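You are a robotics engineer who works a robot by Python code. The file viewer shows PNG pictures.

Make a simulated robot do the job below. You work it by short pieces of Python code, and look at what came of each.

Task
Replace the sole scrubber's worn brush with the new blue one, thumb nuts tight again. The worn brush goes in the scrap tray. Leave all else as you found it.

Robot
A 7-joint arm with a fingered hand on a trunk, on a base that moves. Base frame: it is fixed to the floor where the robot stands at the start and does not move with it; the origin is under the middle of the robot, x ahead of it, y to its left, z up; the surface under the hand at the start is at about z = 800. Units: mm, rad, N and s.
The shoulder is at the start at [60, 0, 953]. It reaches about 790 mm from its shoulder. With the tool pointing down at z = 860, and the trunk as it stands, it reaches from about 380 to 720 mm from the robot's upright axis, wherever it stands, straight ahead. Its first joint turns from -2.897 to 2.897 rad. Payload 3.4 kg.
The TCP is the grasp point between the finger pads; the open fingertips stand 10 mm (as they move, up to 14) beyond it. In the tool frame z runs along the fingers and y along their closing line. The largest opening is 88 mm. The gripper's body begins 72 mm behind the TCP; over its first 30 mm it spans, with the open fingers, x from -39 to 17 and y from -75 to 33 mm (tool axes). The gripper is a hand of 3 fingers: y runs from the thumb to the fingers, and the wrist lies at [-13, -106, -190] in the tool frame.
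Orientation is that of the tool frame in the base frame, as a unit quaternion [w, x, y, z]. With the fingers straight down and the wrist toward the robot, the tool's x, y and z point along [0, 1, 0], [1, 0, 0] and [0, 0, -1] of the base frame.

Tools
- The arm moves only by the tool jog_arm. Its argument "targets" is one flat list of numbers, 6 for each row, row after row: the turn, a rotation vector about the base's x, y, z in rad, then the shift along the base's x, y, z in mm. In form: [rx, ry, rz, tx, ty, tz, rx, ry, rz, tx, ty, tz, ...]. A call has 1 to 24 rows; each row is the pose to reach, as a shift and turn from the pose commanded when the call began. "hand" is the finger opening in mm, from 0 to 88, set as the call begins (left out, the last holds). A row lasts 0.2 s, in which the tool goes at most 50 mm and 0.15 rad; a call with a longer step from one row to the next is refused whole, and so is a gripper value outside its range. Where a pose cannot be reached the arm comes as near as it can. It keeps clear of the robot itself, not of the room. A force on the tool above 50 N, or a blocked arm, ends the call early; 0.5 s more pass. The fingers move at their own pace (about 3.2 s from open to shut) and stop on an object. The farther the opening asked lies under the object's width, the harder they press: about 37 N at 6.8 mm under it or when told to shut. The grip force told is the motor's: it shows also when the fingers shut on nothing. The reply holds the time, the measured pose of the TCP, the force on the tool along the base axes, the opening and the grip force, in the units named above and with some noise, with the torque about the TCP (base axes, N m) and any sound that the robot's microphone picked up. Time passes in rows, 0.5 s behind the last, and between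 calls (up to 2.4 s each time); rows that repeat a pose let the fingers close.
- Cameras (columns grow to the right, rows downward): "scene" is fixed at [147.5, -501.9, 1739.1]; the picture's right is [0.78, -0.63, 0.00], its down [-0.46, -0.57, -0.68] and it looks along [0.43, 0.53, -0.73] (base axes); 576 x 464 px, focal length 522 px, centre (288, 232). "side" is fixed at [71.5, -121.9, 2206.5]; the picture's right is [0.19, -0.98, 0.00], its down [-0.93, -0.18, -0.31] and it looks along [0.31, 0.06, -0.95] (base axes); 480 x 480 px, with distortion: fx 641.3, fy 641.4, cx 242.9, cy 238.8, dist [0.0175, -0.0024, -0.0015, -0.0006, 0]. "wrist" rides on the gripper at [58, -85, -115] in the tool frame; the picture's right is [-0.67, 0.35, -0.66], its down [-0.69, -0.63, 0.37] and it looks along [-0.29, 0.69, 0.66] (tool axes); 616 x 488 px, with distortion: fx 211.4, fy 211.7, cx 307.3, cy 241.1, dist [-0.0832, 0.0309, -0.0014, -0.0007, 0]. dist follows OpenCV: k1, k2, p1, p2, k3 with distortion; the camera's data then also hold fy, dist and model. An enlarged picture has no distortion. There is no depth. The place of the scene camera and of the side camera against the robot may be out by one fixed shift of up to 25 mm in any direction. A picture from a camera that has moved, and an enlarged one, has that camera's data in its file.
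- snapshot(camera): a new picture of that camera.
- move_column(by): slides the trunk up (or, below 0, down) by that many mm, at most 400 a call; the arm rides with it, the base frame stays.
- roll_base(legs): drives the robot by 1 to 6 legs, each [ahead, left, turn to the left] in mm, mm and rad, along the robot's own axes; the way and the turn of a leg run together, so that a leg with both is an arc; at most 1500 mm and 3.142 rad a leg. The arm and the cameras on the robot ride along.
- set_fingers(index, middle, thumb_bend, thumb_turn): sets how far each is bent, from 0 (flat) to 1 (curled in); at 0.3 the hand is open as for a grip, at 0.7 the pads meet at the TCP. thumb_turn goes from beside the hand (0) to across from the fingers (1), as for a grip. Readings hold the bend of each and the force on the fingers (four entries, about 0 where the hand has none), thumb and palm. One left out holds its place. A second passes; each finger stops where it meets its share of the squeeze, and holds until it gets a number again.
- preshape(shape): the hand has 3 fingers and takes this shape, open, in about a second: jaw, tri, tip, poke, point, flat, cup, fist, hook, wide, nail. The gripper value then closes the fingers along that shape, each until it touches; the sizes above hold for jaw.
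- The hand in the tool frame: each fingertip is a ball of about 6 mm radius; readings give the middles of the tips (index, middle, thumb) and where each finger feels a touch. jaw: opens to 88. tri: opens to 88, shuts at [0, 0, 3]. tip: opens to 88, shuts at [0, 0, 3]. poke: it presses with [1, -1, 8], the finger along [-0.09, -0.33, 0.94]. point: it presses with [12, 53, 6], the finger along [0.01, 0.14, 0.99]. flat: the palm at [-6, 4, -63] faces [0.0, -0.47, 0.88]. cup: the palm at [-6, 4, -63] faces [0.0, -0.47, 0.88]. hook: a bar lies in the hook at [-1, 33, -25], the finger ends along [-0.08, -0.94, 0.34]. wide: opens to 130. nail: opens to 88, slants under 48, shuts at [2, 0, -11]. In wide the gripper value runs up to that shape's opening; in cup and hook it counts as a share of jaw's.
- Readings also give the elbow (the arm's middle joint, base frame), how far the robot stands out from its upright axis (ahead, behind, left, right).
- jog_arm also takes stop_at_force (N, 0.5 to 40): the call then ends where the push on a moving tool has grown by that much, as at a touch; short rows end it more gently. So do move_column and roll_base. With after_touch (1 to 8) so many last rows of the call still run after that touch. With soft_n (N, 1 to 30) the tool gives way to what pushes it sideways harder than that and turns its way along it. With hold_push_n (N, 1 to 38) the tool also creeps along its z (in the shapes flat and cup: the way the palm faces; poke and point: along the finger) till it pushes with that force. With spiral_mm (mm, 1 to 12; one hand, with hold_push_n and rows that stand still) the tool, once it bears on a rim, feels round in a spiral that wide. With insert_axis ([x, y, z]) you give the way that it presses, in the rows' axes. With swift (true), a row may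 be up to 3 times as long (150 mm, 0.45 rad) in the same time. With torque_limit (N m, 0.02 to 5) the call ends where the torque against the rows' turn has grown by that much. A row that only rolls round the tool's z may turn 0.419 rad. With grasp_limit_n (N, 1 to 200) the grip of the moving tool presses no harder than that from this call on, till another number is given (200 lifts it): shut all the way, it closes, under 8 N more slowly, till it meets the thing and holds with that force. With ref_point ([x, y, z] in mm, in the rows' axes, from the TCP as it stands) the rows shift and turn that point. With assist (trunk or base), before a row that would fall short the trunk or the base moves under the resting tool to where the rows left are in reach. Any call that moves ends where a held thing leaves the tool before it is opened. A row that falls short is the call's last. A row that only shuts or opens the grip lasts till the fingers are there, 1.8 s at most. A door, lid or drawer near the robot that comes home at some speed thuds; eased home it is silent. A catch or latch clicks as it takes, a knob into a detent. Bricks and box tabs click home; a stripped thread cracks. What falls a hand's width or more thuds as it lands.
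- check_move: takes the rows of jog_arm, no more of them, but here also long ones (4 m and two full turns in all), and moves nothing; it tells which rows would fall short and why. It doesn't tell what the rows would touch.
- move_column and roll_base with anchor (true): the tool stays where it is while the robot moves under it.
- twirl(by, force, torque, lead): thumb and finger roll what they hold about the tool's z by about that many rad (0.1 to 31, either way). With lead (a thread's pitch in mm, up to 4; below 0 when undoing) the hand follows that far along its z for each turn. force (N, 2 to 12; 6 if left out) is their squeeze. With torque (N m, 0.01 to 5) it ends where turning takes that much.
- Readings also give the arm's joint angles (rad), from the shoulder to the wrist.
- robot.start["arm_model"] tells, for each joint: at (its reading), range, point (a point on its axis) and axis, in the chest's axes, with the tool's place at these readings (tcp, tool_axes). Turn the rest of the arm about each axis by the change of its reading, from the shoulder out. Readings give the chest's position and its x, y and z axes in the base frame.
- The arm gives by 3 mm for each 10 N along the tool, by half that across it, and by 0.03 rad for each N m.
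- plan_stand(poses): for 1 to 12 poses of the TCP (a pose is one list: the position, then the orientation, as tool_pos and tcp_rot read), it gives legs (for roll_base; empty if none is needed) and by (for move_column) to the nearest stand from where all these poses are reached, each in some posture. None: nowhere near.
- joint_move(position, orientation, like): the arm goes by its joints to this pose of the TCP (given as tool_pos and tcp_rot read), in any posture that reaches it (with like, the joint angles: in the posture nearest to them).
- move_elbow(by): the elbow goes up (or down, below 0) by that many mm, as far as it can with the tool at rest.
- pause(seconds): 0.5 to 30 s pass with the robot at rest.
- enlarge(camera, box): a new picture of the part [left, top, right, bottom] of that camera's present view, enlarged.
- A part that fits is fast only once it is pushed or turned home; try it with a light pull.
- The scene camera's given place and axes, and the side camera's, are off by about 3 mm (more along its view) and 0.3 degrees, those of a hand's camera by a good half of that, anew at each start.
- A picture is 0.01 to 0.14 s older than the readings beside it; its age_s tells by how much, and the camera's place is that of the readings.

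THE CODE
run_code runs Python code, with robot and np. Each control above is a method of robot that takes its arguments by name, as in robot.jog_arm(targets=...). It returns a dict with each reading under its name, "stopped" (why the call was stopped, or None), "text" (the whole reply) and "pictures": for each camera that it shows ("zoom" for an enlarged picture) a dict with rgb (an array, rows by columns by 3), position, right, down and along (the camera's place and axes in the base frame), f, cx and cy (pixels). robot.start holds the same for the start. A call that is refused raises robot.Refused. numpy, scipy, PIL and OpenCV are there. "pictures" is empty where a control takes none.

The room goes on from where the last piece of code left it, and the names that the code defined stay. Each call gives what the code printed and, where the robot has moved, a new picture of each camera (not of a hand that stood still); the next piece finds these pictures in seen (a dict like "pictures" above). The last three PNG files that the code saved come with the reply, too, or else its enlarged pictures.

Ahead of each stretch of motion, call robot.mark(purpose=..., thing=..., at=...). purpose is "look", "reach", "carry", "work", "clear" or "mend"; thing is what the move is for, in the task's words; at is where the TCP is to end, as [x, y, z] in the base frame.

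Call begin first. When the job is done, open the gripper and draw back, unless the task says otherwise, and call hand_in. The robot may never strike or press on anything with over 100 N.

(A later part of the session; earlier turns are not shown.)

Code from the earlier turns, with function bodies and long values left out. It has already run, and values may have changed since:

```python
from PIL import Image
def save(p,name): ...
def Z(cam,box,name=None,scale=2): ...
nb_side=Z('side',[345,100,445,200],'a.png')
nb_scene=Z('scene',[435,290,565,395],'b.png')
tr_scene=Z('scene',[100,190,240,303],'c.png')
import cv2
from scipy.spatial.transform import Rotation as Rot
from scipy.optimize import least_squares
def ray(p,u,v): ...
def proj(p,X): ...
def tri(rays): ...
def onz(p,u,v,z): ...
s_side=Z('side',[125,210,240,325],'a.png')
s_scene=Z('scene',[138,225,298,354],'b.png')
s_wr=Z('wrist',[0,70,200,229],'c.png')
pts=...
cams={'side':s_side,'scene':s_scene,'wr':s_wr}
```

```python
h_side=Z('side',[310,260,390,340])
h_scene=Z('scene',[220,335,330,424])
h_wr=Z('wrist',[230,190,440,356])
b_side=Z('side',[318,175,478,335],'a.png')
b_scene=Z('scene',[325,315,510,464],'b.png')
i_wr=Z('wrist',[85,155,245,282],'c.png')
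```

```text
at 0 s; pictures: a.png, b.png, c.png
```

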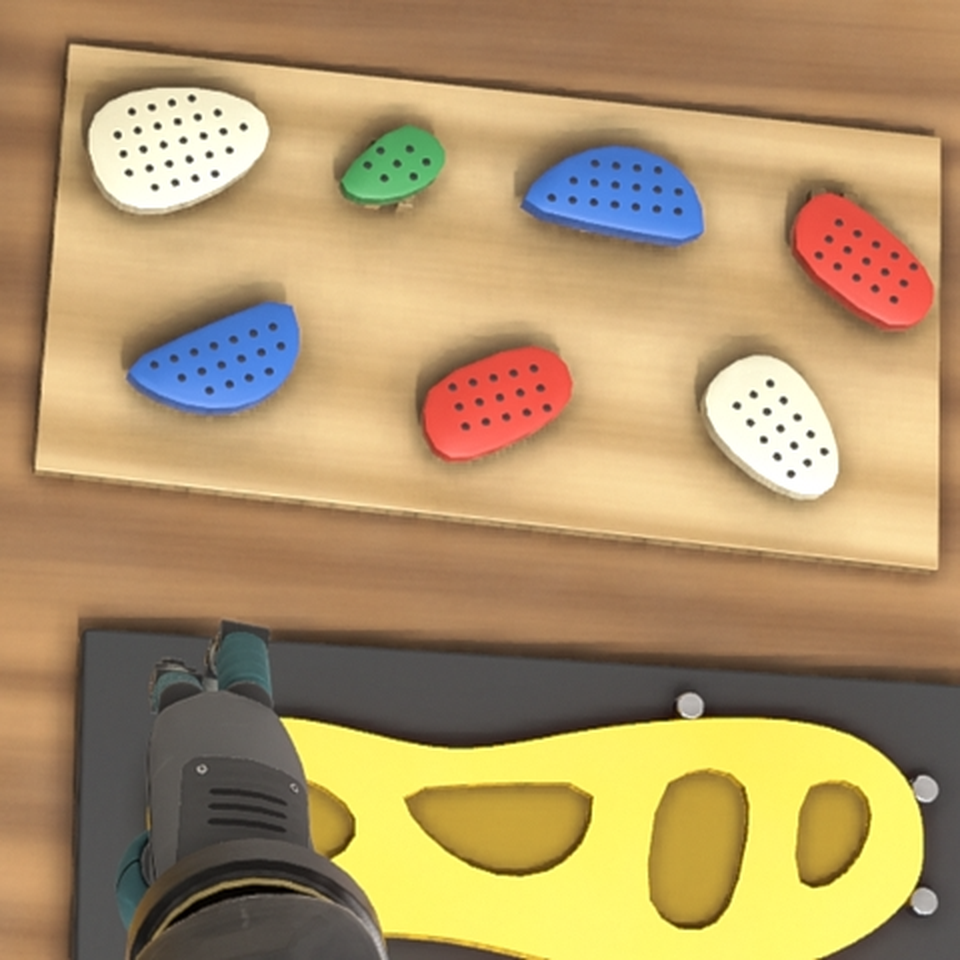

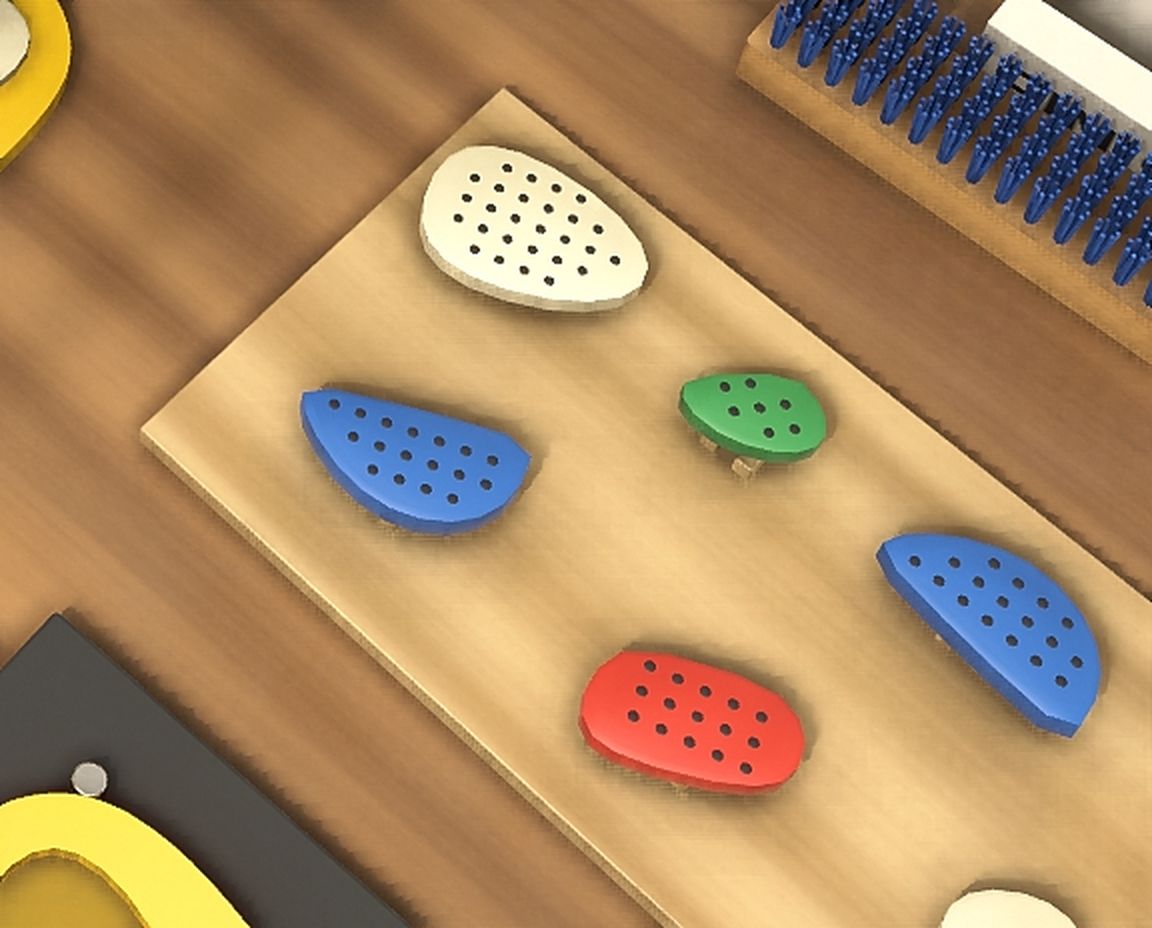

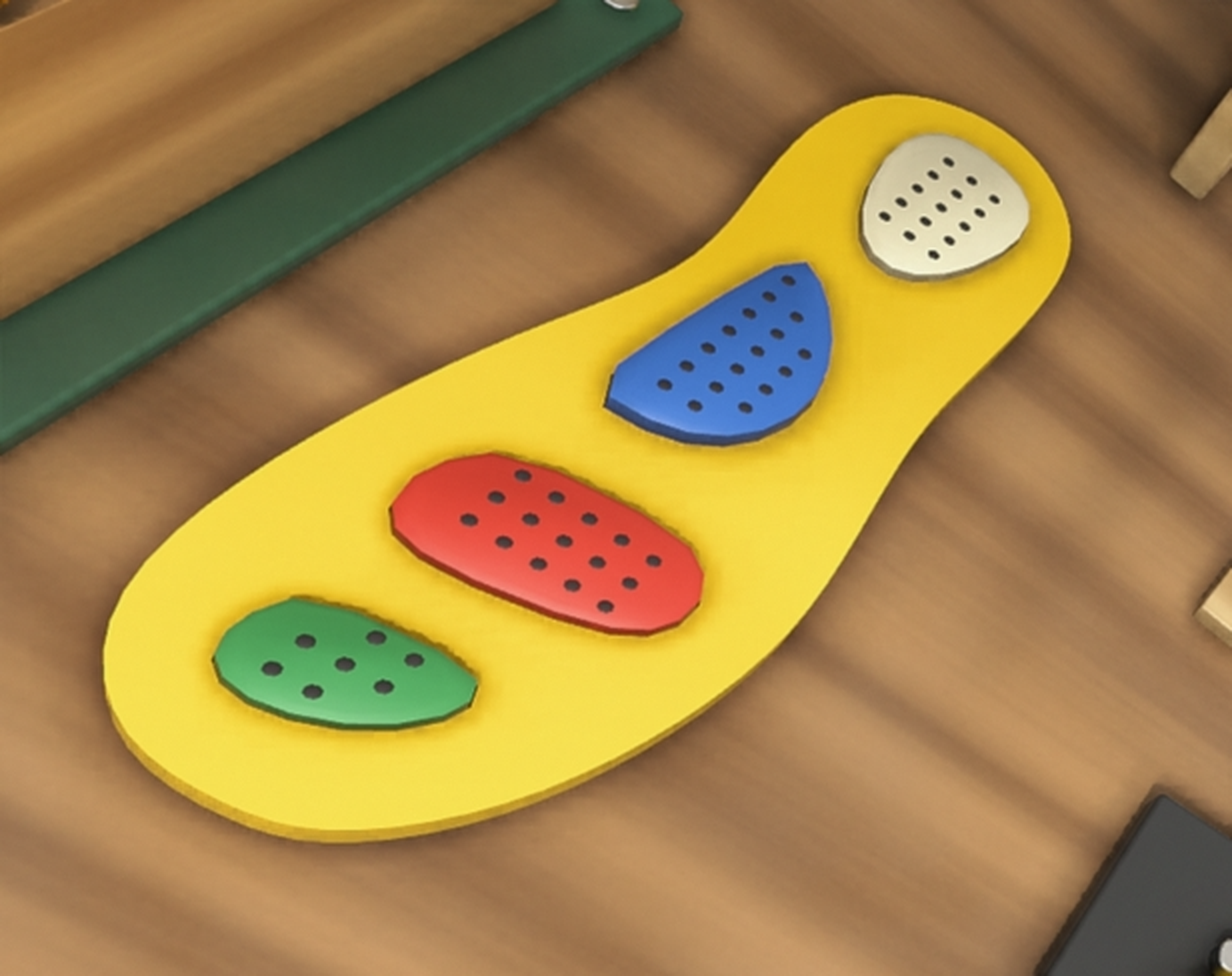

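```python
i_side=Z('side',[215,170,375,330],'a.png')
i_scene=Z('scene',[270,225,430,354],'b.png')
k_wr=Z('wrist',[170,0,400,182],'c.png')
```

```text
at 0 s; pictures: a.png, b.png, c.png
```

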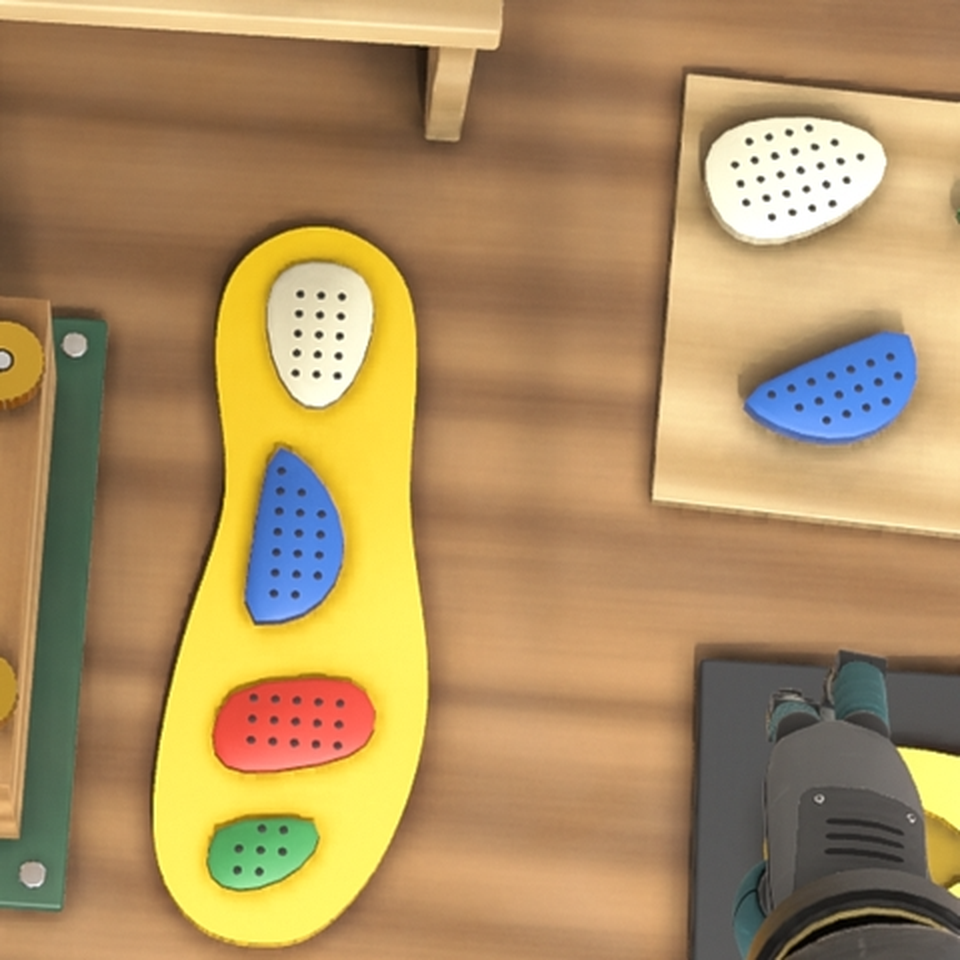

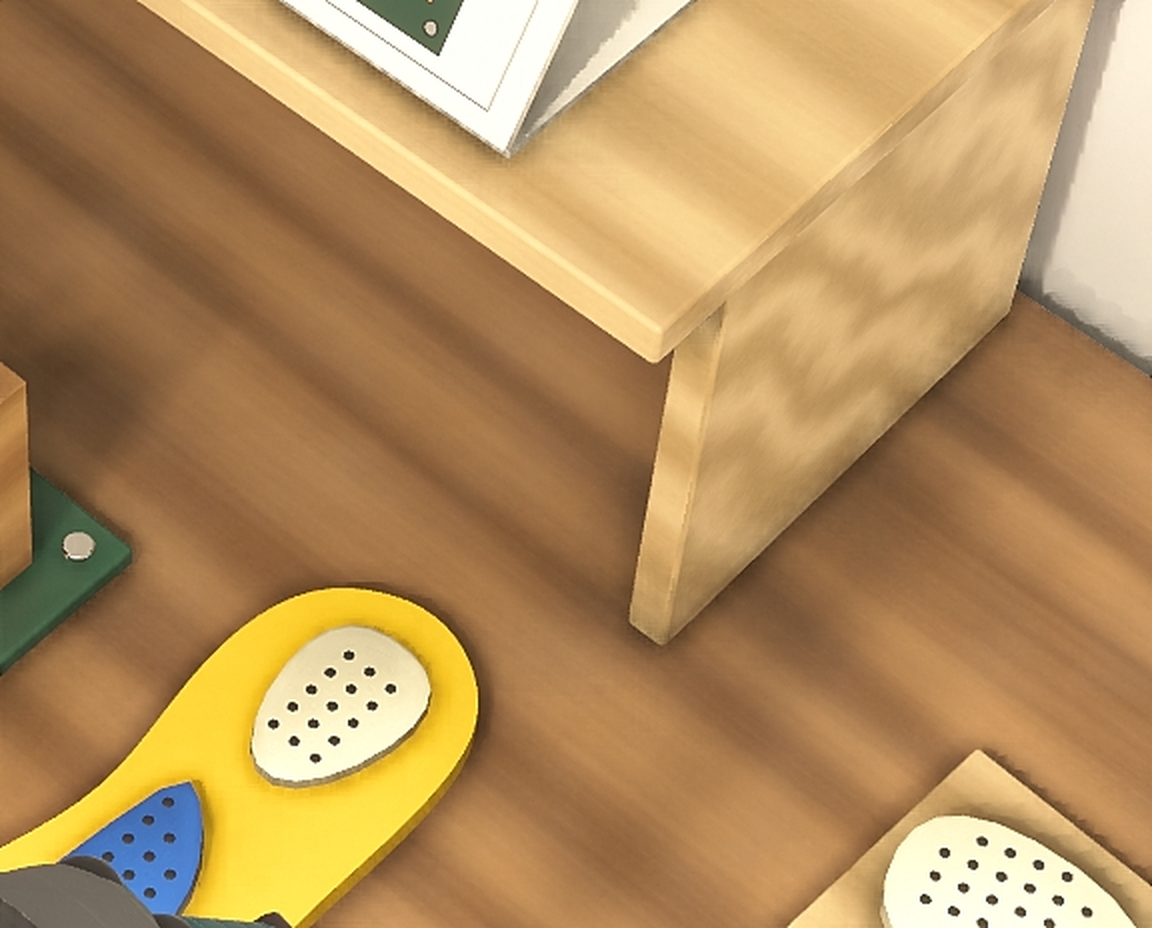

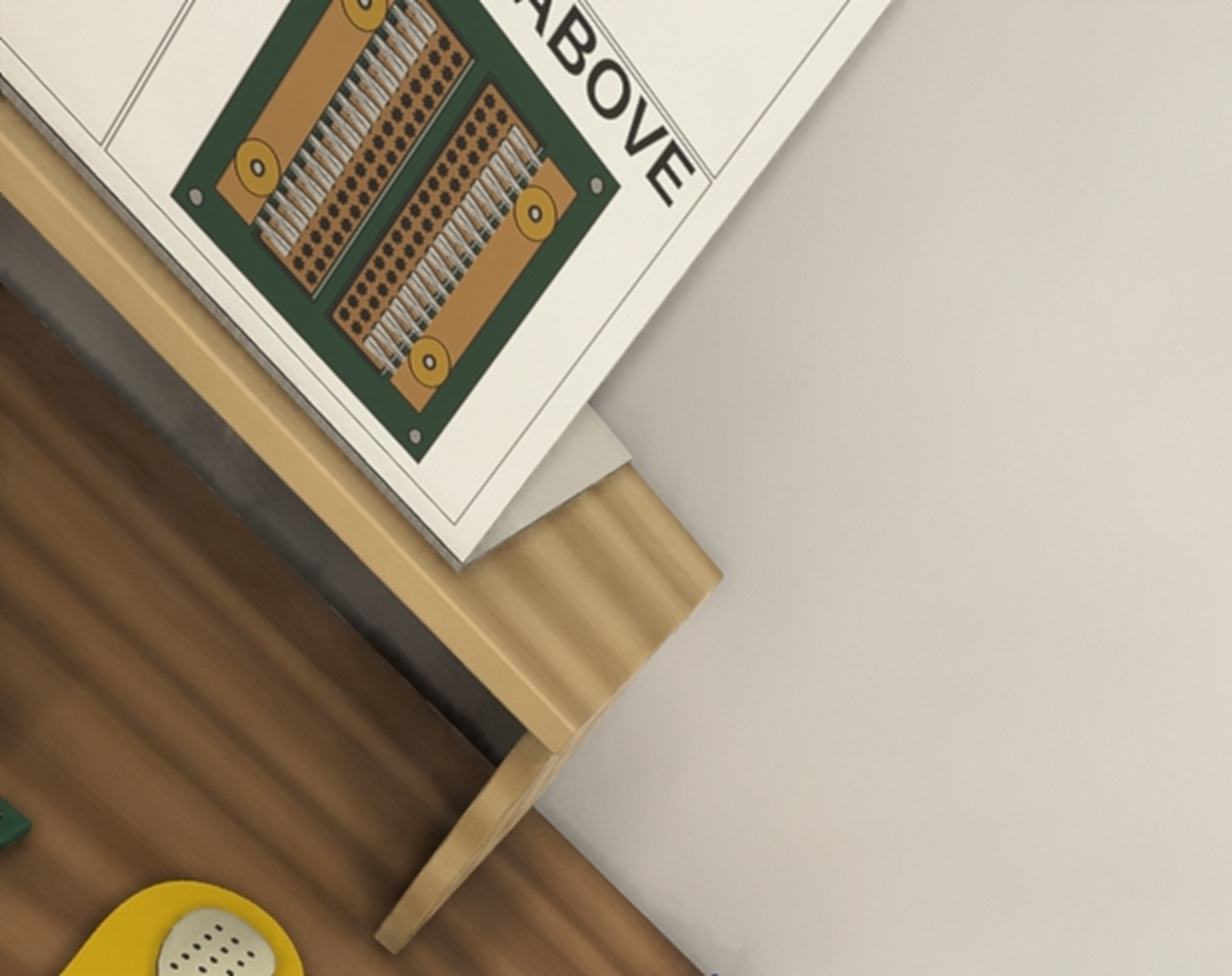

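```python
k_side=Z('side',[190,90,275,175])
k_scene=Z('scene',[270,140,400,245],'a.png')
t_side=Z('side',[35,140,235,340],'b.png')
```

```text
at 0 s; pictures: a.png, b.png
```

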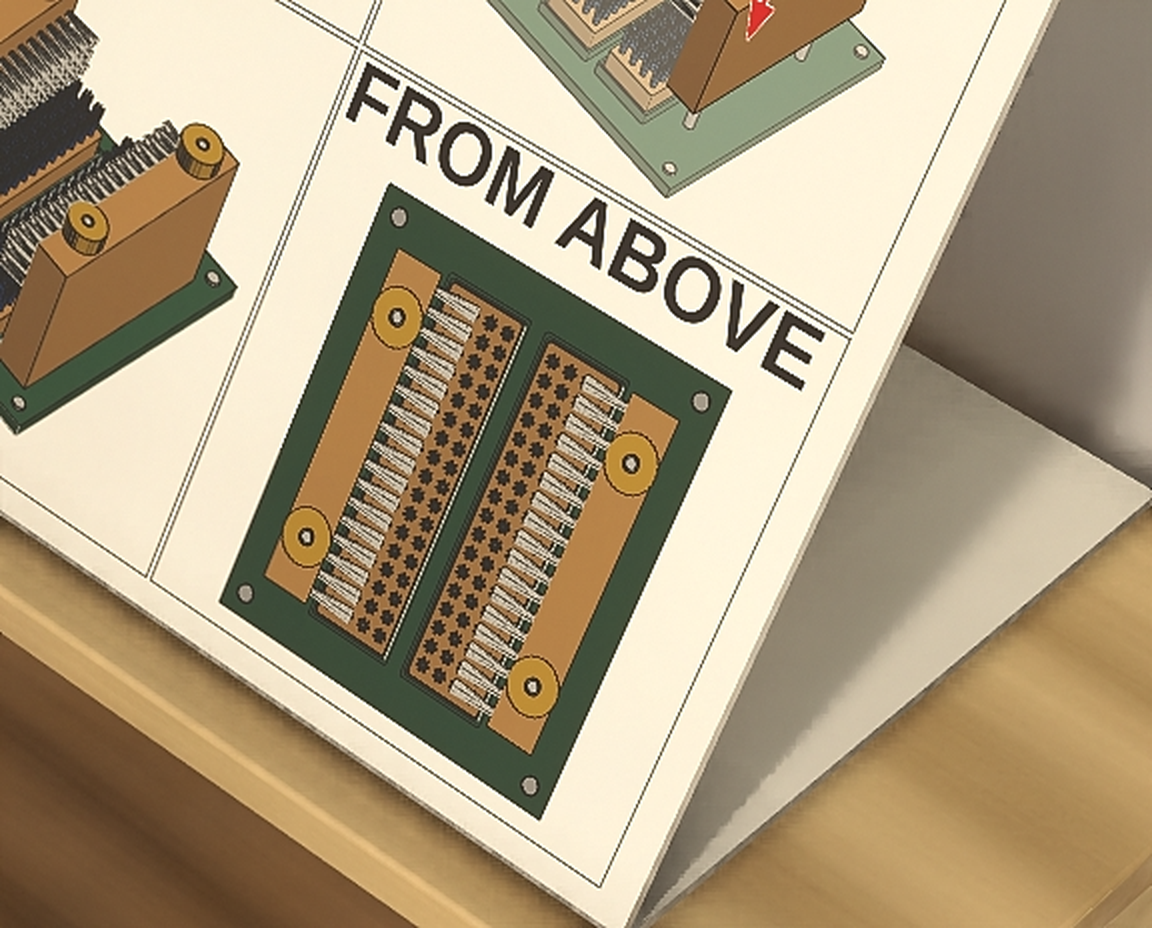

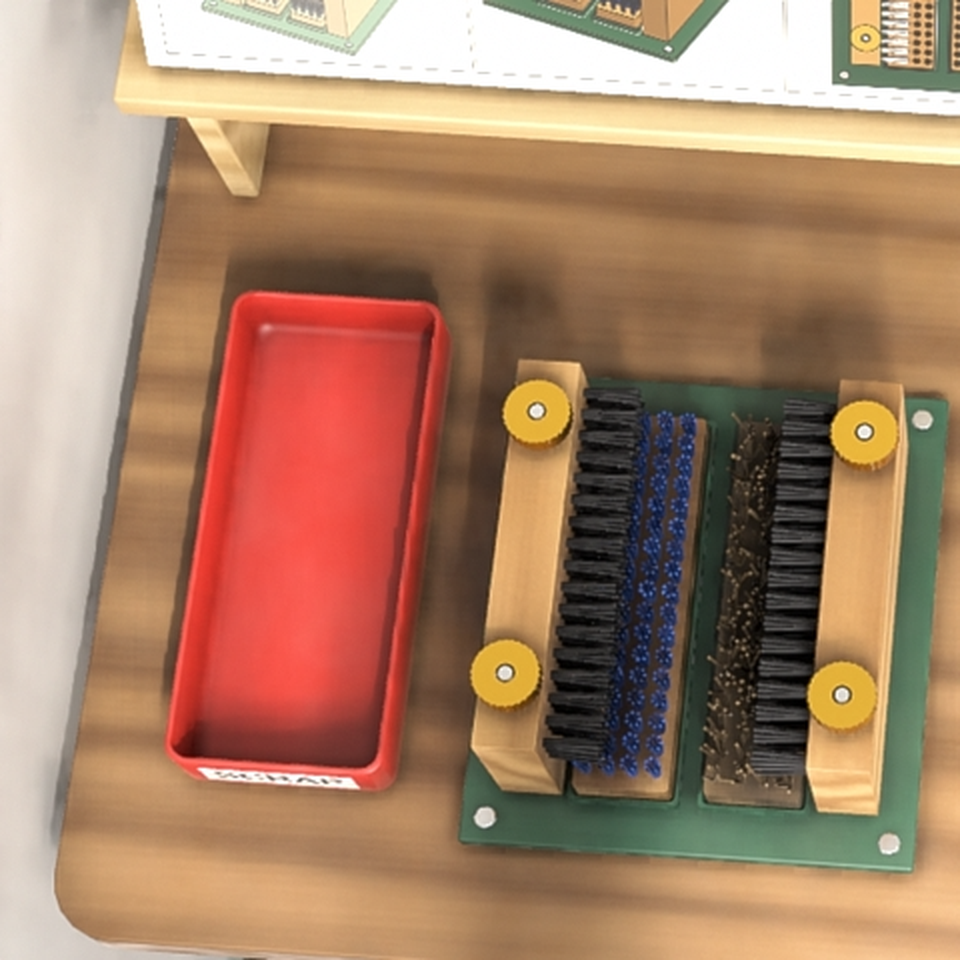

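```python
def q2R(q): return Rot.from_quat([q[1],q[2],q[3],q[0]]).as_matrix()
def R2q(R):
    x,y,z,w=Rot.from_matrix(R).as_quat();return [w,x,y,z]
OBS=[]  # (point, camkey, pic, u, v)
def ob(name,key,p,U,V,s=2,w=1.0): OBS.append((name,key,p,U/s,V/s,w))
for k,v in pts.items():
    for c,(u,w) in v.items(): ob(k,{'wr':'w0'}.get(c,c),cams[c],u,w,w=1 if k[:3] in('RN','RF','LN','LF','scr') else .6)
def many(key,p,d,w=1.0):
    for k,(u,v) in d.items(): ob(k,key,p,u,v,w=w)
many('side',k_side,{'kBR':(698.5,768.5),'kBL':(238,740.5),'kTR':(721,324),'kn1':(289,654.5),'kn2':(653,677),'kn3':(664.5,417.5)})
many('scene',k_scene,{'kBR':(530,785),'kBL':(245.5,593),'kTR':(700.5,401),'kn1':(306.5,537),'kn2':(532.5,686.5),'kn3':(631,463.5)})
many('w0',k_wr,{'kBR':(415.5,436.5),'kBL':(196,196),'kTR':(597,185.5),'kn1':(258,168),'kn2':(429.5,362),'kn3':(535,213.5)})
many('side',i_side,{'iW':(319,335),'iB':(281.5,470.5),'iR':(296,721.5),'iG':(260,849.5)})
many('scene',i_scene,{'iW':(332.5,706),'iB':(168,802)})
many('w0',i_wr,{'iW':(941.5,207.5),'iB':(788,280.5),'iR':(564,540.5),'iG':(345,663.5)})
many('side',b_side,{'bG':(397,163),'bR':(499.5,397.5),'bB':(154,364.5),'bW':(243,127),'bc1':(70,44),'bc2':(35,469)})
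many('scene',b_scene,{'bG':(759.5,407.5),'bR':(697.5,716),'bB':(334,404),'bW':(615,260),'pin':(89,779),'bc1':(504,88),'bc2':(141,430)})
many('w0',h_wr,{'bG':(423,234),'bR':(431.5,420),'bB':(216.5,238.5),'bW':(337,154),'pin':(98,531),'bc1':(251,27),'bc2':(72,259)})
many('side',h_side,{'hs1':(498.5,518),'hs2':(683,556)})
many('scene',h_scene,{'hs1':(494,163),'hs2':(633,330)})
st=robot.start
R0=q2R(st['tcp_rot']);P0=np.array(st['tool_pos'])
KNOWN={}
for n,t in zip(('ti0','tm0','tt0'),st['fingertips']): KNOWN[n]=(P0+R0@np.array(t),1.2)
many('scene',h_scene,{'tm0':(894,422),'tt0':(212,850)},w=.3)
many('w0',h_wr,{'ti0':(474,270),'tm0':(532,334),'tt0':(190,920)},w=.2)
for n in KNOWN: print(n,proj(h_wr,KNOWN[n][0])*2,proj(h_scene,KNOWN[n][0])*2)
def Rc(p):
    M=np.stack([p['right'],p['down'],p['along']],1);U,_,Vt=np.linalg.svd(M);return U@Vt
CAL={}
def corr(p,key,C=None):
    C=CAL if C is None else C
    q=dict(p);M=Rc(p);o=np.array(p['position'],float)
    if key in('side','scene'):
        o=o+C['shift']+C[key][:3];M=Rot.from_rotvec(C[key][3:]).as_matrix()@M
    else:
        o=o+M@C['wrist'][:3];M=M@Rot.from_rotvec(C['wrist'][3:]).as_matrix()
        if key in C and key!='wrist':
            o=o+C[key][:3];M=Rot.from_rotvec(C[key][3:]).as_matrix()@M
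    q['position']=o;q['right'],q['down'],q['along']=M.T
    return q
LEVEL=[['RN','RF','LN','LF'],['scrFR','scrNR','scrNL'],['blkNR','blkNL','blkFR','blkFL','LblkNR','LblkNL','LblkFR'],['bc1','bc2']]
def BA(own=3.0,verbose=True):
    global CAL,PT
    names=sorted({o[0] for o in OBS if sum(1 for z in OBS if z[0]==o[0])>1 or o[0] in KNOWN})
    keys=['side','scene','wrist']+sorted({o[1] for o in OBS if o[1] not in('side','scene')})
    obs=[o for o in OBS if o[0] in names]
    X0=[KNOWN[n][0] if n in KNOWN else tri([ray(o[2],o[3],o[4]) for o in obs if o[0]==n])[0] for n in names]
    pics={id(o[2]):(o[2],o[1]) for o in obs}
    def unpack(x):
        C={'shift':x[:3]}
        for i,k in enumerate(keys): C[k]=x[3+6*i:9+6*i]*np.array([1,1,1,1e-3,1e-3,1e-3])
        return C,dict(zip(names,x[3+6*len(keys):].reshape(-1,3)))
    grp={i:[o for o in obs if id(o[2])==i] for i in pics}
    def res(x,det=False):
        C,P=unpack(x);r=[];lab=[]
        for i,(p,k) in pics.items():
            q=corr(p,k,C);g=grp[i]
            uv=np.atleast_2d(proj(q,[P[o[0]] for o in g]))
            e=(uv-np.array([[o[3],o[4]] for o in g]))
            r.append((e*np.array([[o[5]] for o in g])/0.5).ravel());lab+=[(o[0],k,ee) for o,ee in zip(g,e)]
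        if det: return lab
        r.append(C['shift']/14)
        for k in keys:
            s=(own,0.0052) if k in('side','scene') else (1.7,0.003) if k=='wrist' else (0.4,0.001)
            r.append(C[k][:3]/s[0]);r.append(C[k][3:]/s[1])
        for n,(X,s) in KNOWN.items():
            if n in P: r.append((P[n]-X)/s)
        for g in LEVEL:
            z=np.array([P[n][2] for n in g if n in P]);r.append((z-z.mean())/0.3)
        return np.concatenate(r)
    x0=np.concatenate([np.zeros(3+6*len(keys)),np.ravel(X0)])
    s=least_squares(res,x0,loss='soft_l1',f_scale=2,max_nfev=30)
    CAL,PT=unpack(s.x)
    cov=np.linalg.inv(s.jac.T@s.jac);sd=np.sqrt(np.diag(cov))[3+6*len(keys):].reshape(-1,3)
    print('cost',s.cost,len(s.fun)-len(s.x))
    for k in CAL: print(k,CAL[k][:3],CAL[k][3:]*1e3)
    for n,k,e in res(s.x,True):
        if np.linalg.norm(e)>1.2: print('  res',n,k,e)
    for n,d in zip(names,sd):
        if verbose is True or (verbose and n in verbose): print(n,PT[n].round(1),d.round(1))
BA()
```

```text
ti0 [475.684 255.258] [756.206 369.148]
tm0 [527.25  319.132] [832.47  452.457]
tt0 [180.223 907.052] [150.193 869.16 ]
cost 124.94875017345814 105
shift [ 0.296 -1.314 -5.325] []
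side [-2.16  -3.129 -1.01 ] [ 7.129 -2.37   0.628]
scene [ 2.04   2.737 -2.12 ] [-0.727  5.159  2.271]
wrist [ 6.355 -1.139 -2.648] [0.292 1.233 4.871]
w0 [ 0.01  -0.024  0.197] [ 0.178 -0.281 -0.211]
  res blkFRb scene [ 3.393 -2.101]
  res blkFRb w0 [-11.642   3.15 ]
  res bW side [-1.716  0.044]
  res bW scene [0.344 2.393]
  res bW w0 [ 0.617 -4.177]
  res ti0 w0 [-5.85  -0.166]
  res tm0 w0 [-4.331 -2.711]
  res tt0 w0 [-0.515 -5.966]
  res tt0 scene [-2.245  2.212]
LF [473.4 167.3 923.5] [2.2 3.2 2.4]
LN [355.4 152.5 923.5] [1.8 3.1 2.4]
LblkFR [504.2 156.9 908.1] [2.4 3.2 2.5]
LblkNL [324.4 161.9 908.2] [1.8 3.2 2.5]
LblkNR [327.9 134.8 908.2] [1.8 3.1 2.5]
RF [491.2  23.7 923.3] [2.1 2.5 2.3]
RN [373.3   8.7 923.5] [1.6 2.4 2.3]
bB [ 561.1 -251.1  836. ] [2.4 2.  2.8]
bG [ 660.7 -330.3  831.4] [3.  2.2 3. ]
bR [ 573.8 -379.7  833. ] [2.5 2.3 2.9]
bW [ 666.1 -270.4  826.7] [3.1 2.1 3.1]
bc1 [ 692.9 -202.   816.1] [3.3 2.1 3. ]
bc2 [ 518.9 -215.   816.1] [2.2 2.  2.9]
blkFL [518.4  40.4 908.1] [2.3 2.6 2.5]
blkFR [521.7  13.  908.1] [2.3 2.5 2.4]
blkFRb [536.3  30.1 790.2] [10.8 14.6 25. ]
blkNL [342.6  18.3 908.1] [1.6 2.5 2.4]
blkNLb [343.1  19.4 819.3] [1.7 2.6 3.3]
blkNR [346.1  -9.  908.2] [1.6 2.3 2.4]
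blkNRb [345.7  -8.6 822.3] [1.7 2.5 3.4]
hs1 [ 320.8 -246.6 1199.1] [1.4 1.8 1.7]
hs2 [ 320.6 -271.4 1197.7] [1.4 1.8 1.7]
iB [499.8 -76.6 827.1] [2.2 2.2 2.9]
iG [356.  -95.8 830.7] [1.7 2.1 3.7]
iR [405.4 -99.4 828.8] [1.9 2.1 3.4]
iW [556.2 -80.8 825.3] [2.5 2.2 2.9]
kBL [ 616.    54.  1015.3] [2.7 2.7 2. ]
kBR [ 626.4  -28.4 1014.9] [2.7 2.3 1.9]
kTR [ 671.9  -23.1 1094.6] [3.  2.4 1.7]
kn1 [ 626.6   46.1 1031.8] [2.8 2.6 1.9]
kn2 [ 634.6  -18.5 1031.6] [2.8 2.4 1.9]
kn3 [ 661.3  -15.3 1077.9] [2.9 2.4 1.8]
pin [ 432.6 -284.8  826.4] [1.8 2.  2.8]
plFR [548.6   0.1 817.9] [2.5 2.5 3.2]
scrFR [535.9   9.4 822.4] [2.4 2.5 3. ]
scrNL [310.6 167.4 822.4] [1.9 3.3 3. ]
scrNR [333.6 -15.7 822.5] [1.6 2.4 3. ]
ti0 [ 368.1 -242.9 1097.1] [1.3 1.9 1.8]
tm0 [ 371.  -258.3 1095. ] [1.4 1.9 1.6]
tt0 [ 270.7 -250.3 1096.8] [1.3 1.8 1.4]
at 0 s; pictures: none, as the robot has not moved
```

```python
OBS=[o for o in OBS if o[0] not in('blkFRb','bW','ti0','tm0','tt0')]
BA(verbose=['RN','RF','LN','scrFR','bG','hs1','hs2'])
def draw(p,key,name,points=(),circles=(),lines=(),scale=2):
    q=corr(p,key) if key else p
    im=cv2.resize(np.ascontiguousarray(p['rgb']).astype(np.uint8),None,fx=scale,fy=scale,interpolation=cv2.INTER_LANCZOS4)
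    I=lambda X:tuple(int(round(a*16)) for a in proj(q,X)*scale-0.5)
    for X in points: cv2.circle(im,I(X),40,(255,0,255),-1,cv2.LINE_AA,4)
    for X,r in circles:
        d=np.array(X)-q['position'];d/=np.linalg.norm(d);a=np.cross(d,[.3,.5,.2]);a/=np.linalg.norm(a);b=np.cross(d,a)
        P=[I(X+r*(np.cos(t)*a+np.sin(t)*b)) for t in np.linspace(0,2*np.pi,30)]
        cv2.polylines(im,[np.array(P,np.int32)],True,(255,0,0),1,cv2.LINE_AA,4)
    for L in lines: cv2.polylines(im,[np.array([I(X) for X in L],np.int32)],False,(0,255,255),1,cv2.LINE_AA,4)
    Image.fromarray(im).save(name)
cs=[(KNOWN[n][0],6) for n in KNOWN]
draw(h_wr,'w0','a.png',circles=cs);draw(h_scene,'scene','b.png',circles=cs)
```

```text
cost 10.643825050112582 91
shift [ -0.689   5.706 -11.272] []
side [-1.766 -0.482  0.795] [ 2.546 -1.212 -0.598]
scene [ 1.73   0.743 -1.298] [-4.094  5.419  2.358]
wrist [ 0.16  -0.006 -0.071] [-0.272  1.004  1.036]
w0 [ 0.001 -0.005  0.009] [-0.001 -0.088 -0.135]
LN [354.5 156.8 913.8] [2.2 3.2 2.9]
RF [490.7  27.5 913.8] [2.7 2.5 2.9]
RN [372.4  12.6 913.8] [2.2 2.4 2.9]
bG [ 659.6 -328.1  824.6] [3.7 2.4 3.6]
hs1 [ 320.  -242.3 1190.9] [2.  1.9 2.1]
hs2 [ 319.8 -267.3 1189.7] [2.  1.9 2.1]
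scrFR [535.6  12.9 812.3] [3.  2.6 3.5]
at 0 s; pictures: a.png, b.png
```

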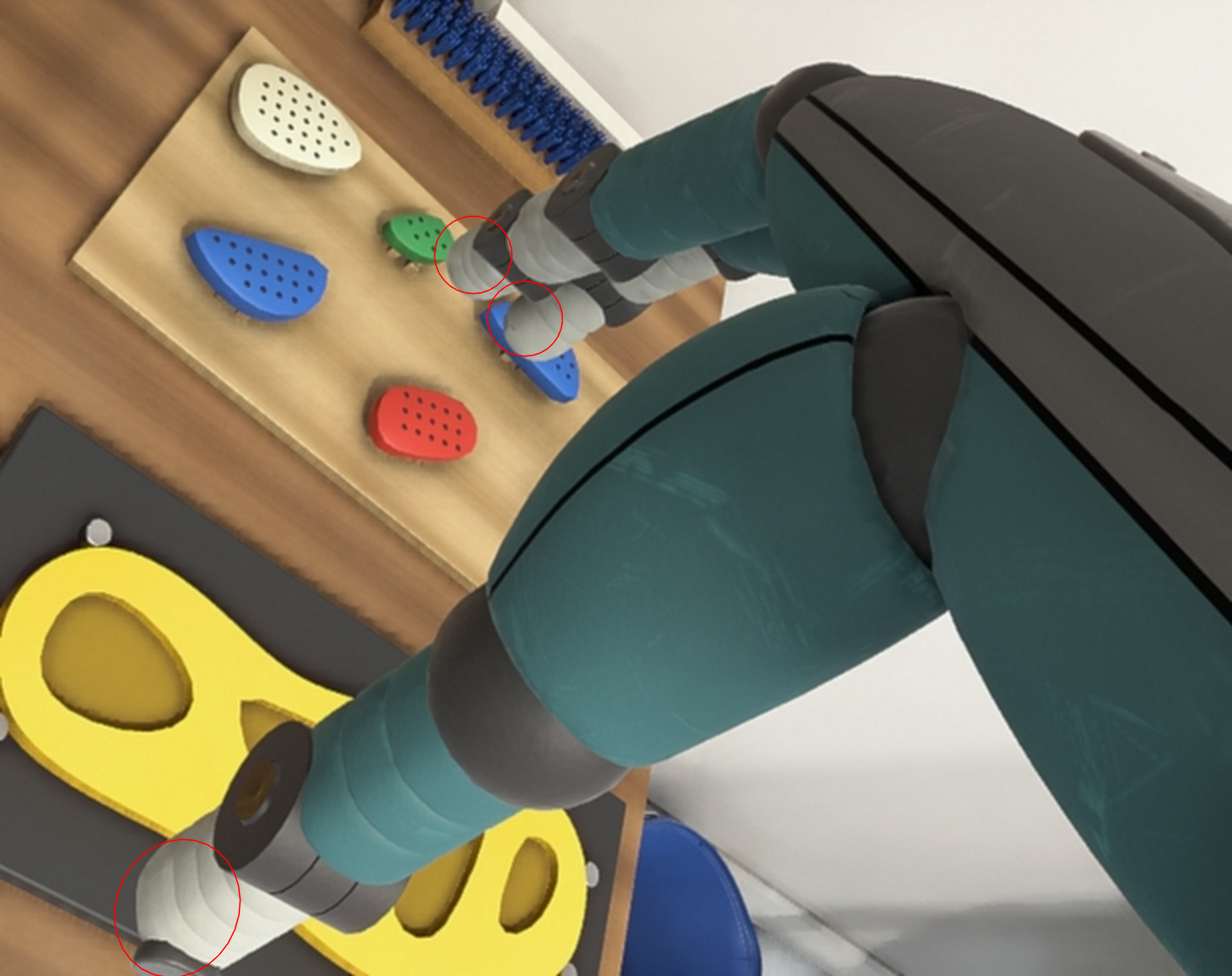

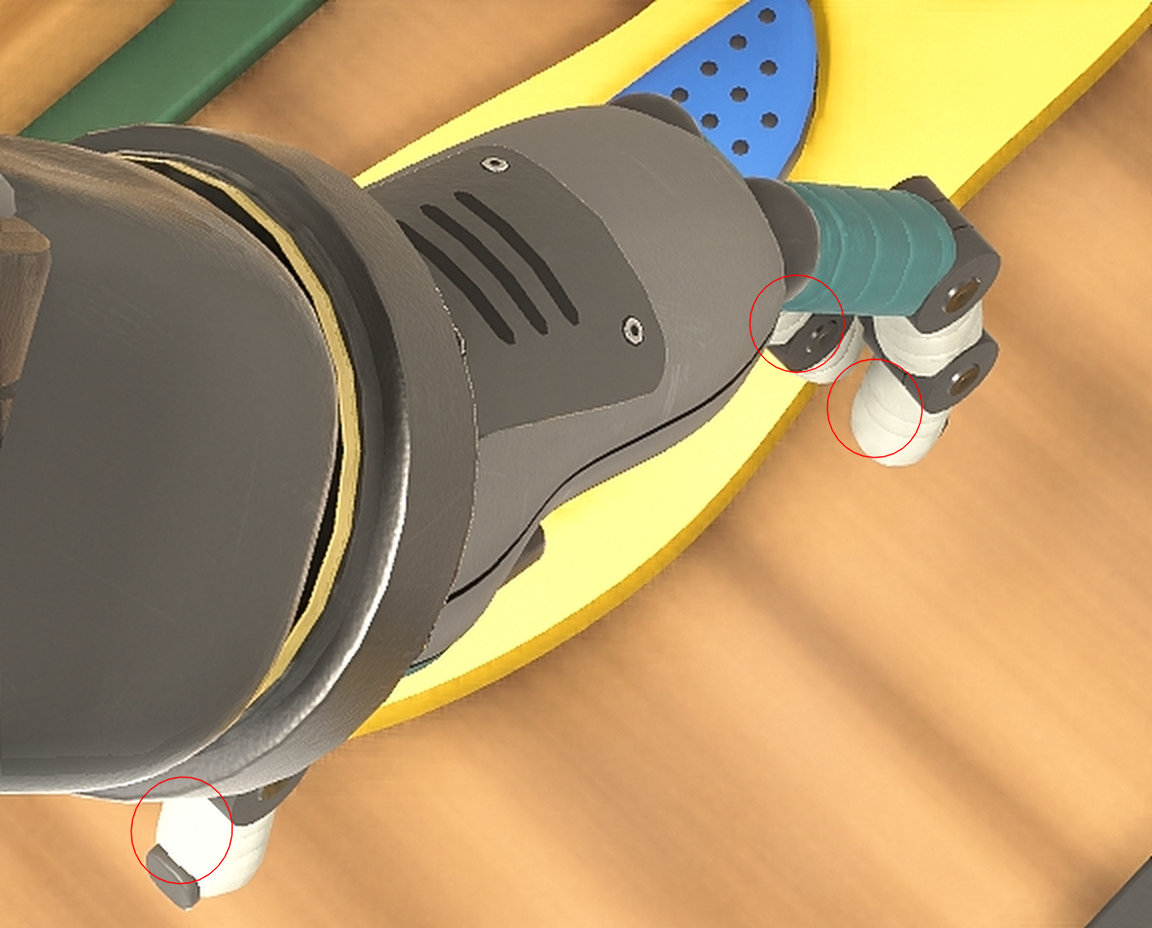

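```python
def T(*a):
    X,e=tri([ray(corr(p,k),u/2,v/2) for k,p,u,v in a]);return X.round(1),np.round(e,1)
def OZ(k,p,u,v,z): return onz(corr(p,k),u/2,v/2,z).round(1)
for n in ['RN','RF','LN','LF','blkNR','blkNL','blkFR','blkFL','blkNRb','blkNLb','plFR','scrNR','scrNL','bc1','bc2']: print(n,PT[n].round(1))
print('new brush')
print('top near L',T(('side',nb_side,68,548),('scene',nb_scene,91,277)))
print('top near R',T(('side',nb_side,799,591),('scene',nb_scene,812,781)))
print('bot near L',T(('side',nb_side,58,581),('scene',nb_scene,74,326)))
print('bot near R',T(('side',nb_side,777,626),('scene',nb_scene,784,820)))
print('white top FL',T(('side',nb_side,312,286),('scene',nb_scene,475,201)))
print('white top FR',T(('side',nb_side,881,320),('scene',nb_scene,1059,584)))
print('white top NL',T(('side',nb_side,310,358),('scene',nb_scene,433,253)))
print('white top NR',T(('side',nb_side,882,394),('scene',nb_scene,1017,642)))
print('white bot NR',T(('side',nb_side,838,463),('scene',nb_scene,952,728)))
print('shelf corner',T(('side',i_side,500,28),('scene',i_scene,662,328)), 'leg',T(('side',i_side,459,141),('scene',i_scene,663,645)))
print('tray',T(('side',t_side,239,296),('scene',tr_scene,765,152)),T(('side',t_side,437,305),('scene',tr_scene,974,308)),T(('side',t_side,170,755),('scene',tr_scene,113,578)),T(('side',t_side,379,768),('scene',tr_scene,318,770)))
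zt=804
print('nut dia',np.linalg.norm(OZ('side',s_side,656,626,913)-OZ('side',s_side,775,626,913)))
print('pocket rim outer',OZ('side',s_side,465,818,817),OZ('side',s_side,655,828,817))
print('left brush top corners',T(('side',s_side,413,780),('scene',s_scene,293,707)),T(('side',s_side,479,146),('scene',s_scene,757,340),('w0',s_wr,632,218)))
print('left pocket rim',T(('side',s_side,428,812),('scene',s_scene,294,744)))
for u,v in [(216,350),(416,350),(320,228),(153,810),(428,680),(255,946),(225,500),(410,500),(703,660),(693,950)]: print('sole/black',OZ('side',i_side,u,v,807))
for u,v in [(57,880),(110,942),(180,130)]: print('table edge',OZ('side',t_side,u,v,804))
sp=robot.start['pictures']['side']
for u,v in [(180,346),(300,356),(470,365),(470,133),(305,125)]: print('table edge',OZ('side',sp,2*u,2*v,804))
```

```text
RN [372.4  12.6 913.8]
RF [490.7  27.5 913.8]
LN [354.5 156.8 913.8]
LF [472.8 171.5 913.8]
blkNR [345.2  -5.1 898.1]
blkNL [341.6  22.3 898. ]
blkFR [521.5  16.9 898. ]
blkFL [518.1  44.4 898. ]
blkNRb [344.9  -4.6 810. ]
blkNLb [342.   23.4 807.8]
plFR [547.9   3.2 808.6]
scrNR [332.3 -12.4 812.2]
scrNL [309.5 171.4 812.2]
bc1 [ 692.  -199.6  808.5]
bc2 [ 517.7 -212.6  808.6]
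new brush
top near L (array([ 759.2, -241.2,  822. ]), array([0.2, 0.2]))
top near R (array([ 781.9, -418. ,  820.2]), array([0.4, 0.4]))
bot near L (array([ 759.9, -241.7,  801.5]), array([0.1, 0.1]))
bot near R (array([ 781.1, -417.8,  802.6]), array([0.2, 0.2]))
white top FL (array([ 830.5, -288.2,  841.2]), array([0.1, 0.1]))
white top FR (array([ 848.2, -426. ,  840. ]), array([0.2, 0.2]))
white top NL (array([ 811.9, -290.5,  840.3]), array([0.3, 0.3]))
white top NR (array([ 827.8, -428.1,  841.2]), array([0.1, 0.1]))
white bot NR (array([ 828.3, -428.1,  802.5]), array([0., 0.]))
shelf corner (array([ 616.9, -123.5,  985.3]), array([0.3, 0.3])) leg (array([ 649.1, -116.8,  804.3]), array([0.2, 0.2]))
tray (array([525.5, 339.9, 839.7]), array([0., 0.])) (array([536.8, 245.6, 844.4]), array([0.4, 0.4])) (array([304.8, 311.4, 839.9]), array([0.3, 0.3])) (array([316.3, 216.5, 843.9]), array([0.2, 0.2]))
nut dia 29.339393313427603
pocket rim outer [331.8  75.9 817. ] [338.7  26.5 817. ]
left brush top corners (array([335.9,  89.8, 828.2]), array([1., 1.])) (array([509.5, 111. , 831.8]), array([0.3, 0.7, 0.6]))
left pocket rim (array([331.1,  85.6, 818.2]), array([0.2, 0.2]))
sole/black [545.3 -40.  807. ]
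sole/black [ 559.8 -115.   807. ]
sole/black [601.9 -70.2 807. ]
sole/black [365.1 -50.7 807. ]
sole/black [ 432.8 -141.5  807. ]
sole/black [322.8 -96.7 807. ]
sole/black [487.1 -54.5 807. ]
sole/black [ 500.3 -123.   807. ]
sole/black [ 459.7 -240.6  807. ]
sole/black [ 351.6 -253.1  807. ]
table edge [245.3 357.5 804. ]
table edge [222.5 325.8 804. ]
table edge [617.2 404.  804. ]
table edge [252.4  60.8 804. ]
table edge [ 280.4 -197.8  804. ]
table edge [ 330.9 -558.   804. ]
table edge [ 884.7 -512.3  804. ]
table edge [ 831.6 -118.9  804. ]
at 0 s; pictures: none, as the robot has not moved
```

```python
from scipy.spatial.transform import Slerp
YAW=np.arctan2(*(PT['RF']+PT['LF']-PT['RN']-PT['LN'])[[1,0]]);print(np.degrees(YAW))
U=np.array([np.cos(YAW),np.sin(YAW),0]);V=np.array([-np.sin(YAW),np.cos(YAW),0]);W=np.array([0,0,1.])
RD=np.array([[0,1,0],[1,0,0],[0,0,-1.]])
def Ryaw(a,tilt=0): return Rot.from_rotvec([0,0,a]).as_matrix()@RD@Rot.from_rotvec([tilt,0,0]).as_matrix()
last=robot.start
def pose(r=None):
    r=r or last;return np.array(r['tool_pos'],float),q2R(r['tcp_rot'])
def show(r,full=False):
    global last
    if 'tool_pos' in r: last=r
    if full: print(r['text']);return r
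    keep=[l for l in r['text'].split('\n') if not l.startswith(('chest axes','stands out','trunk travel','shape','bend','robot x','chest pos'))]
    print(' | '.join(keep));return r
def path(wps,R1=None,step=40,rstep=0.13,blend=30,rspan=(0,1),ease=True,start=None):
    P,R=start or pose();R1=R if R1 is None else R1
    w=[P]+[np.array(a,float) for a in wps];d=[w[0]]
    for i in range(1,len(w)-1):
        a,b,c=w[i-1],w[i],w[i+1];la,lc=np.linalg.norm(a-b),np.linalg.norm(c-b)
        p0=b+(a-b)/la*min(blend,la/2);p2=b+(c-b)/lc*min(blend,lc/2)
        d+=[(1-t)**2*p0+2*t*(1-t)*b+t*t*p2 for t in np.linspace(0,1,12)]
    d.append(w[-1]);d=np.array(d);s=np.r_[0,np.cumsum(np.linalg.norm(np.diff(d,axis=0),axis=1))]+np.arange(len(d))*1e-9
    rv=Rot.from_matrix(R1@R.T).as_rotvec()
    for n in range(1,80):
        v=np.ones(n)
        if ease and n>=3: v[0]=v[-1]=.45
        if ease and n>=6: v[0]=v[-1]=.33;v[1]=v[-2]=.72
        f=np.cumsum(v)/v.sum();g=np.clip((f-rspan[0])/(rspan[1]-rspan[0]),0,1)
        if np.diff(np.r_[0,f]).max()*s[-1]<=step and np.diff(np.r_[0,g]).max()*np.linalg.norm(rv)<=rstep: break
    X=np.stack([np.interp(f*s[-1],s,d[:,k]) for k in range(3)],1)-P
    return np.hstack([np.outer(g,rv),X])
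def fl(rows): return [float(round(a,4)) for a in np.ravel(rows)]
def go(wps,R1=None,step=40,rstep=0.13,blend=30,rspan=(0,1),hold=0,ease=True,**kw):
    rows=path(wps,R1,step,rstep,blend,rspan,ease)
    if hold: rows=np.vstack([rows]+[rows[-1:]]*hold)
    assert len(rows)<=24,len(rows)
    return show(robot.jog_arm(targets=fl(rows),**kw))
def chk(poses):
    P,R=pose();rows=[np.r_[Rot.from_matrix(r@R.T).as_rotvec(),np.array(p)-P] for p,r in poses]
    print(robot.check_move(targets=fl(rows))['text'])
RL=Ryaw(YAW+np.pi/2);RF_=Ryaw(YAW);RR=Ryaw(YAW-np.pi/2)
chk([([372,13,960],RL),([372,13,908],RL),([372,13,960],RL),([540,-165,900],RL),([540,-165,812],RL),([490,27,960],RL),([490,27,908],RL),([430,30,880],RL),([430,30,1000],RL),([410,-190,1000],RL),([410,-190,875],RL),([426,62,960],RL),([426,62,822],RL),([426,62,960],RL),([421,278,960],RL),([421,278,820],RL)])
chk([([700,-260,900],RF_),([782,-255,815],RF_),([765,-330,815],RF_)])
print(robot.plan_stand(poses=[[782,-255,815]+R2q(RF_),[765,-330,815]+R2q(RF_)])['text'])
e_scene=Z('scene',[140,250,236,327],'a.png')
e_wr=Z('wrist',[0,110,103,192],'b.png')
```

```text
7.128560789036833
would fall short: row 4, 5 (row 4: joint 6 at its end (1 is at the shoulder); short by 18.0 mm and 0.0 rad; another posture of the arm reaches the last pose; with assist the robot looks for a place from which the rows are in reach)
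fingertips at the last pose, as now bent (base frame): [[412.0, 325.0, 818.0], [425.0, 328.0, 817.0], [429.0, 227.0, 819.0]]
would fall short: row 1, 2, 3 (row 1: the arm is stretched; short by 72.0 mm and 0.017 rad; no clear posture reaches the last pose from here; it does with the base 141.0 mm ahead and -141.0 to the left; with assist the robot looks for a place from which the rows are in reach)
fingertips at the last pose, as now bent (base frame): [[815.0, -320.0, 813.0], [817.0, -334.0, 812.0], [717.0, -337.0, 814.0]]
legs: [[75.0, -300.0, 0.0]]
by: 0.0
at 0 s; pictures: scene, wrist, side, a.png, b.png
```

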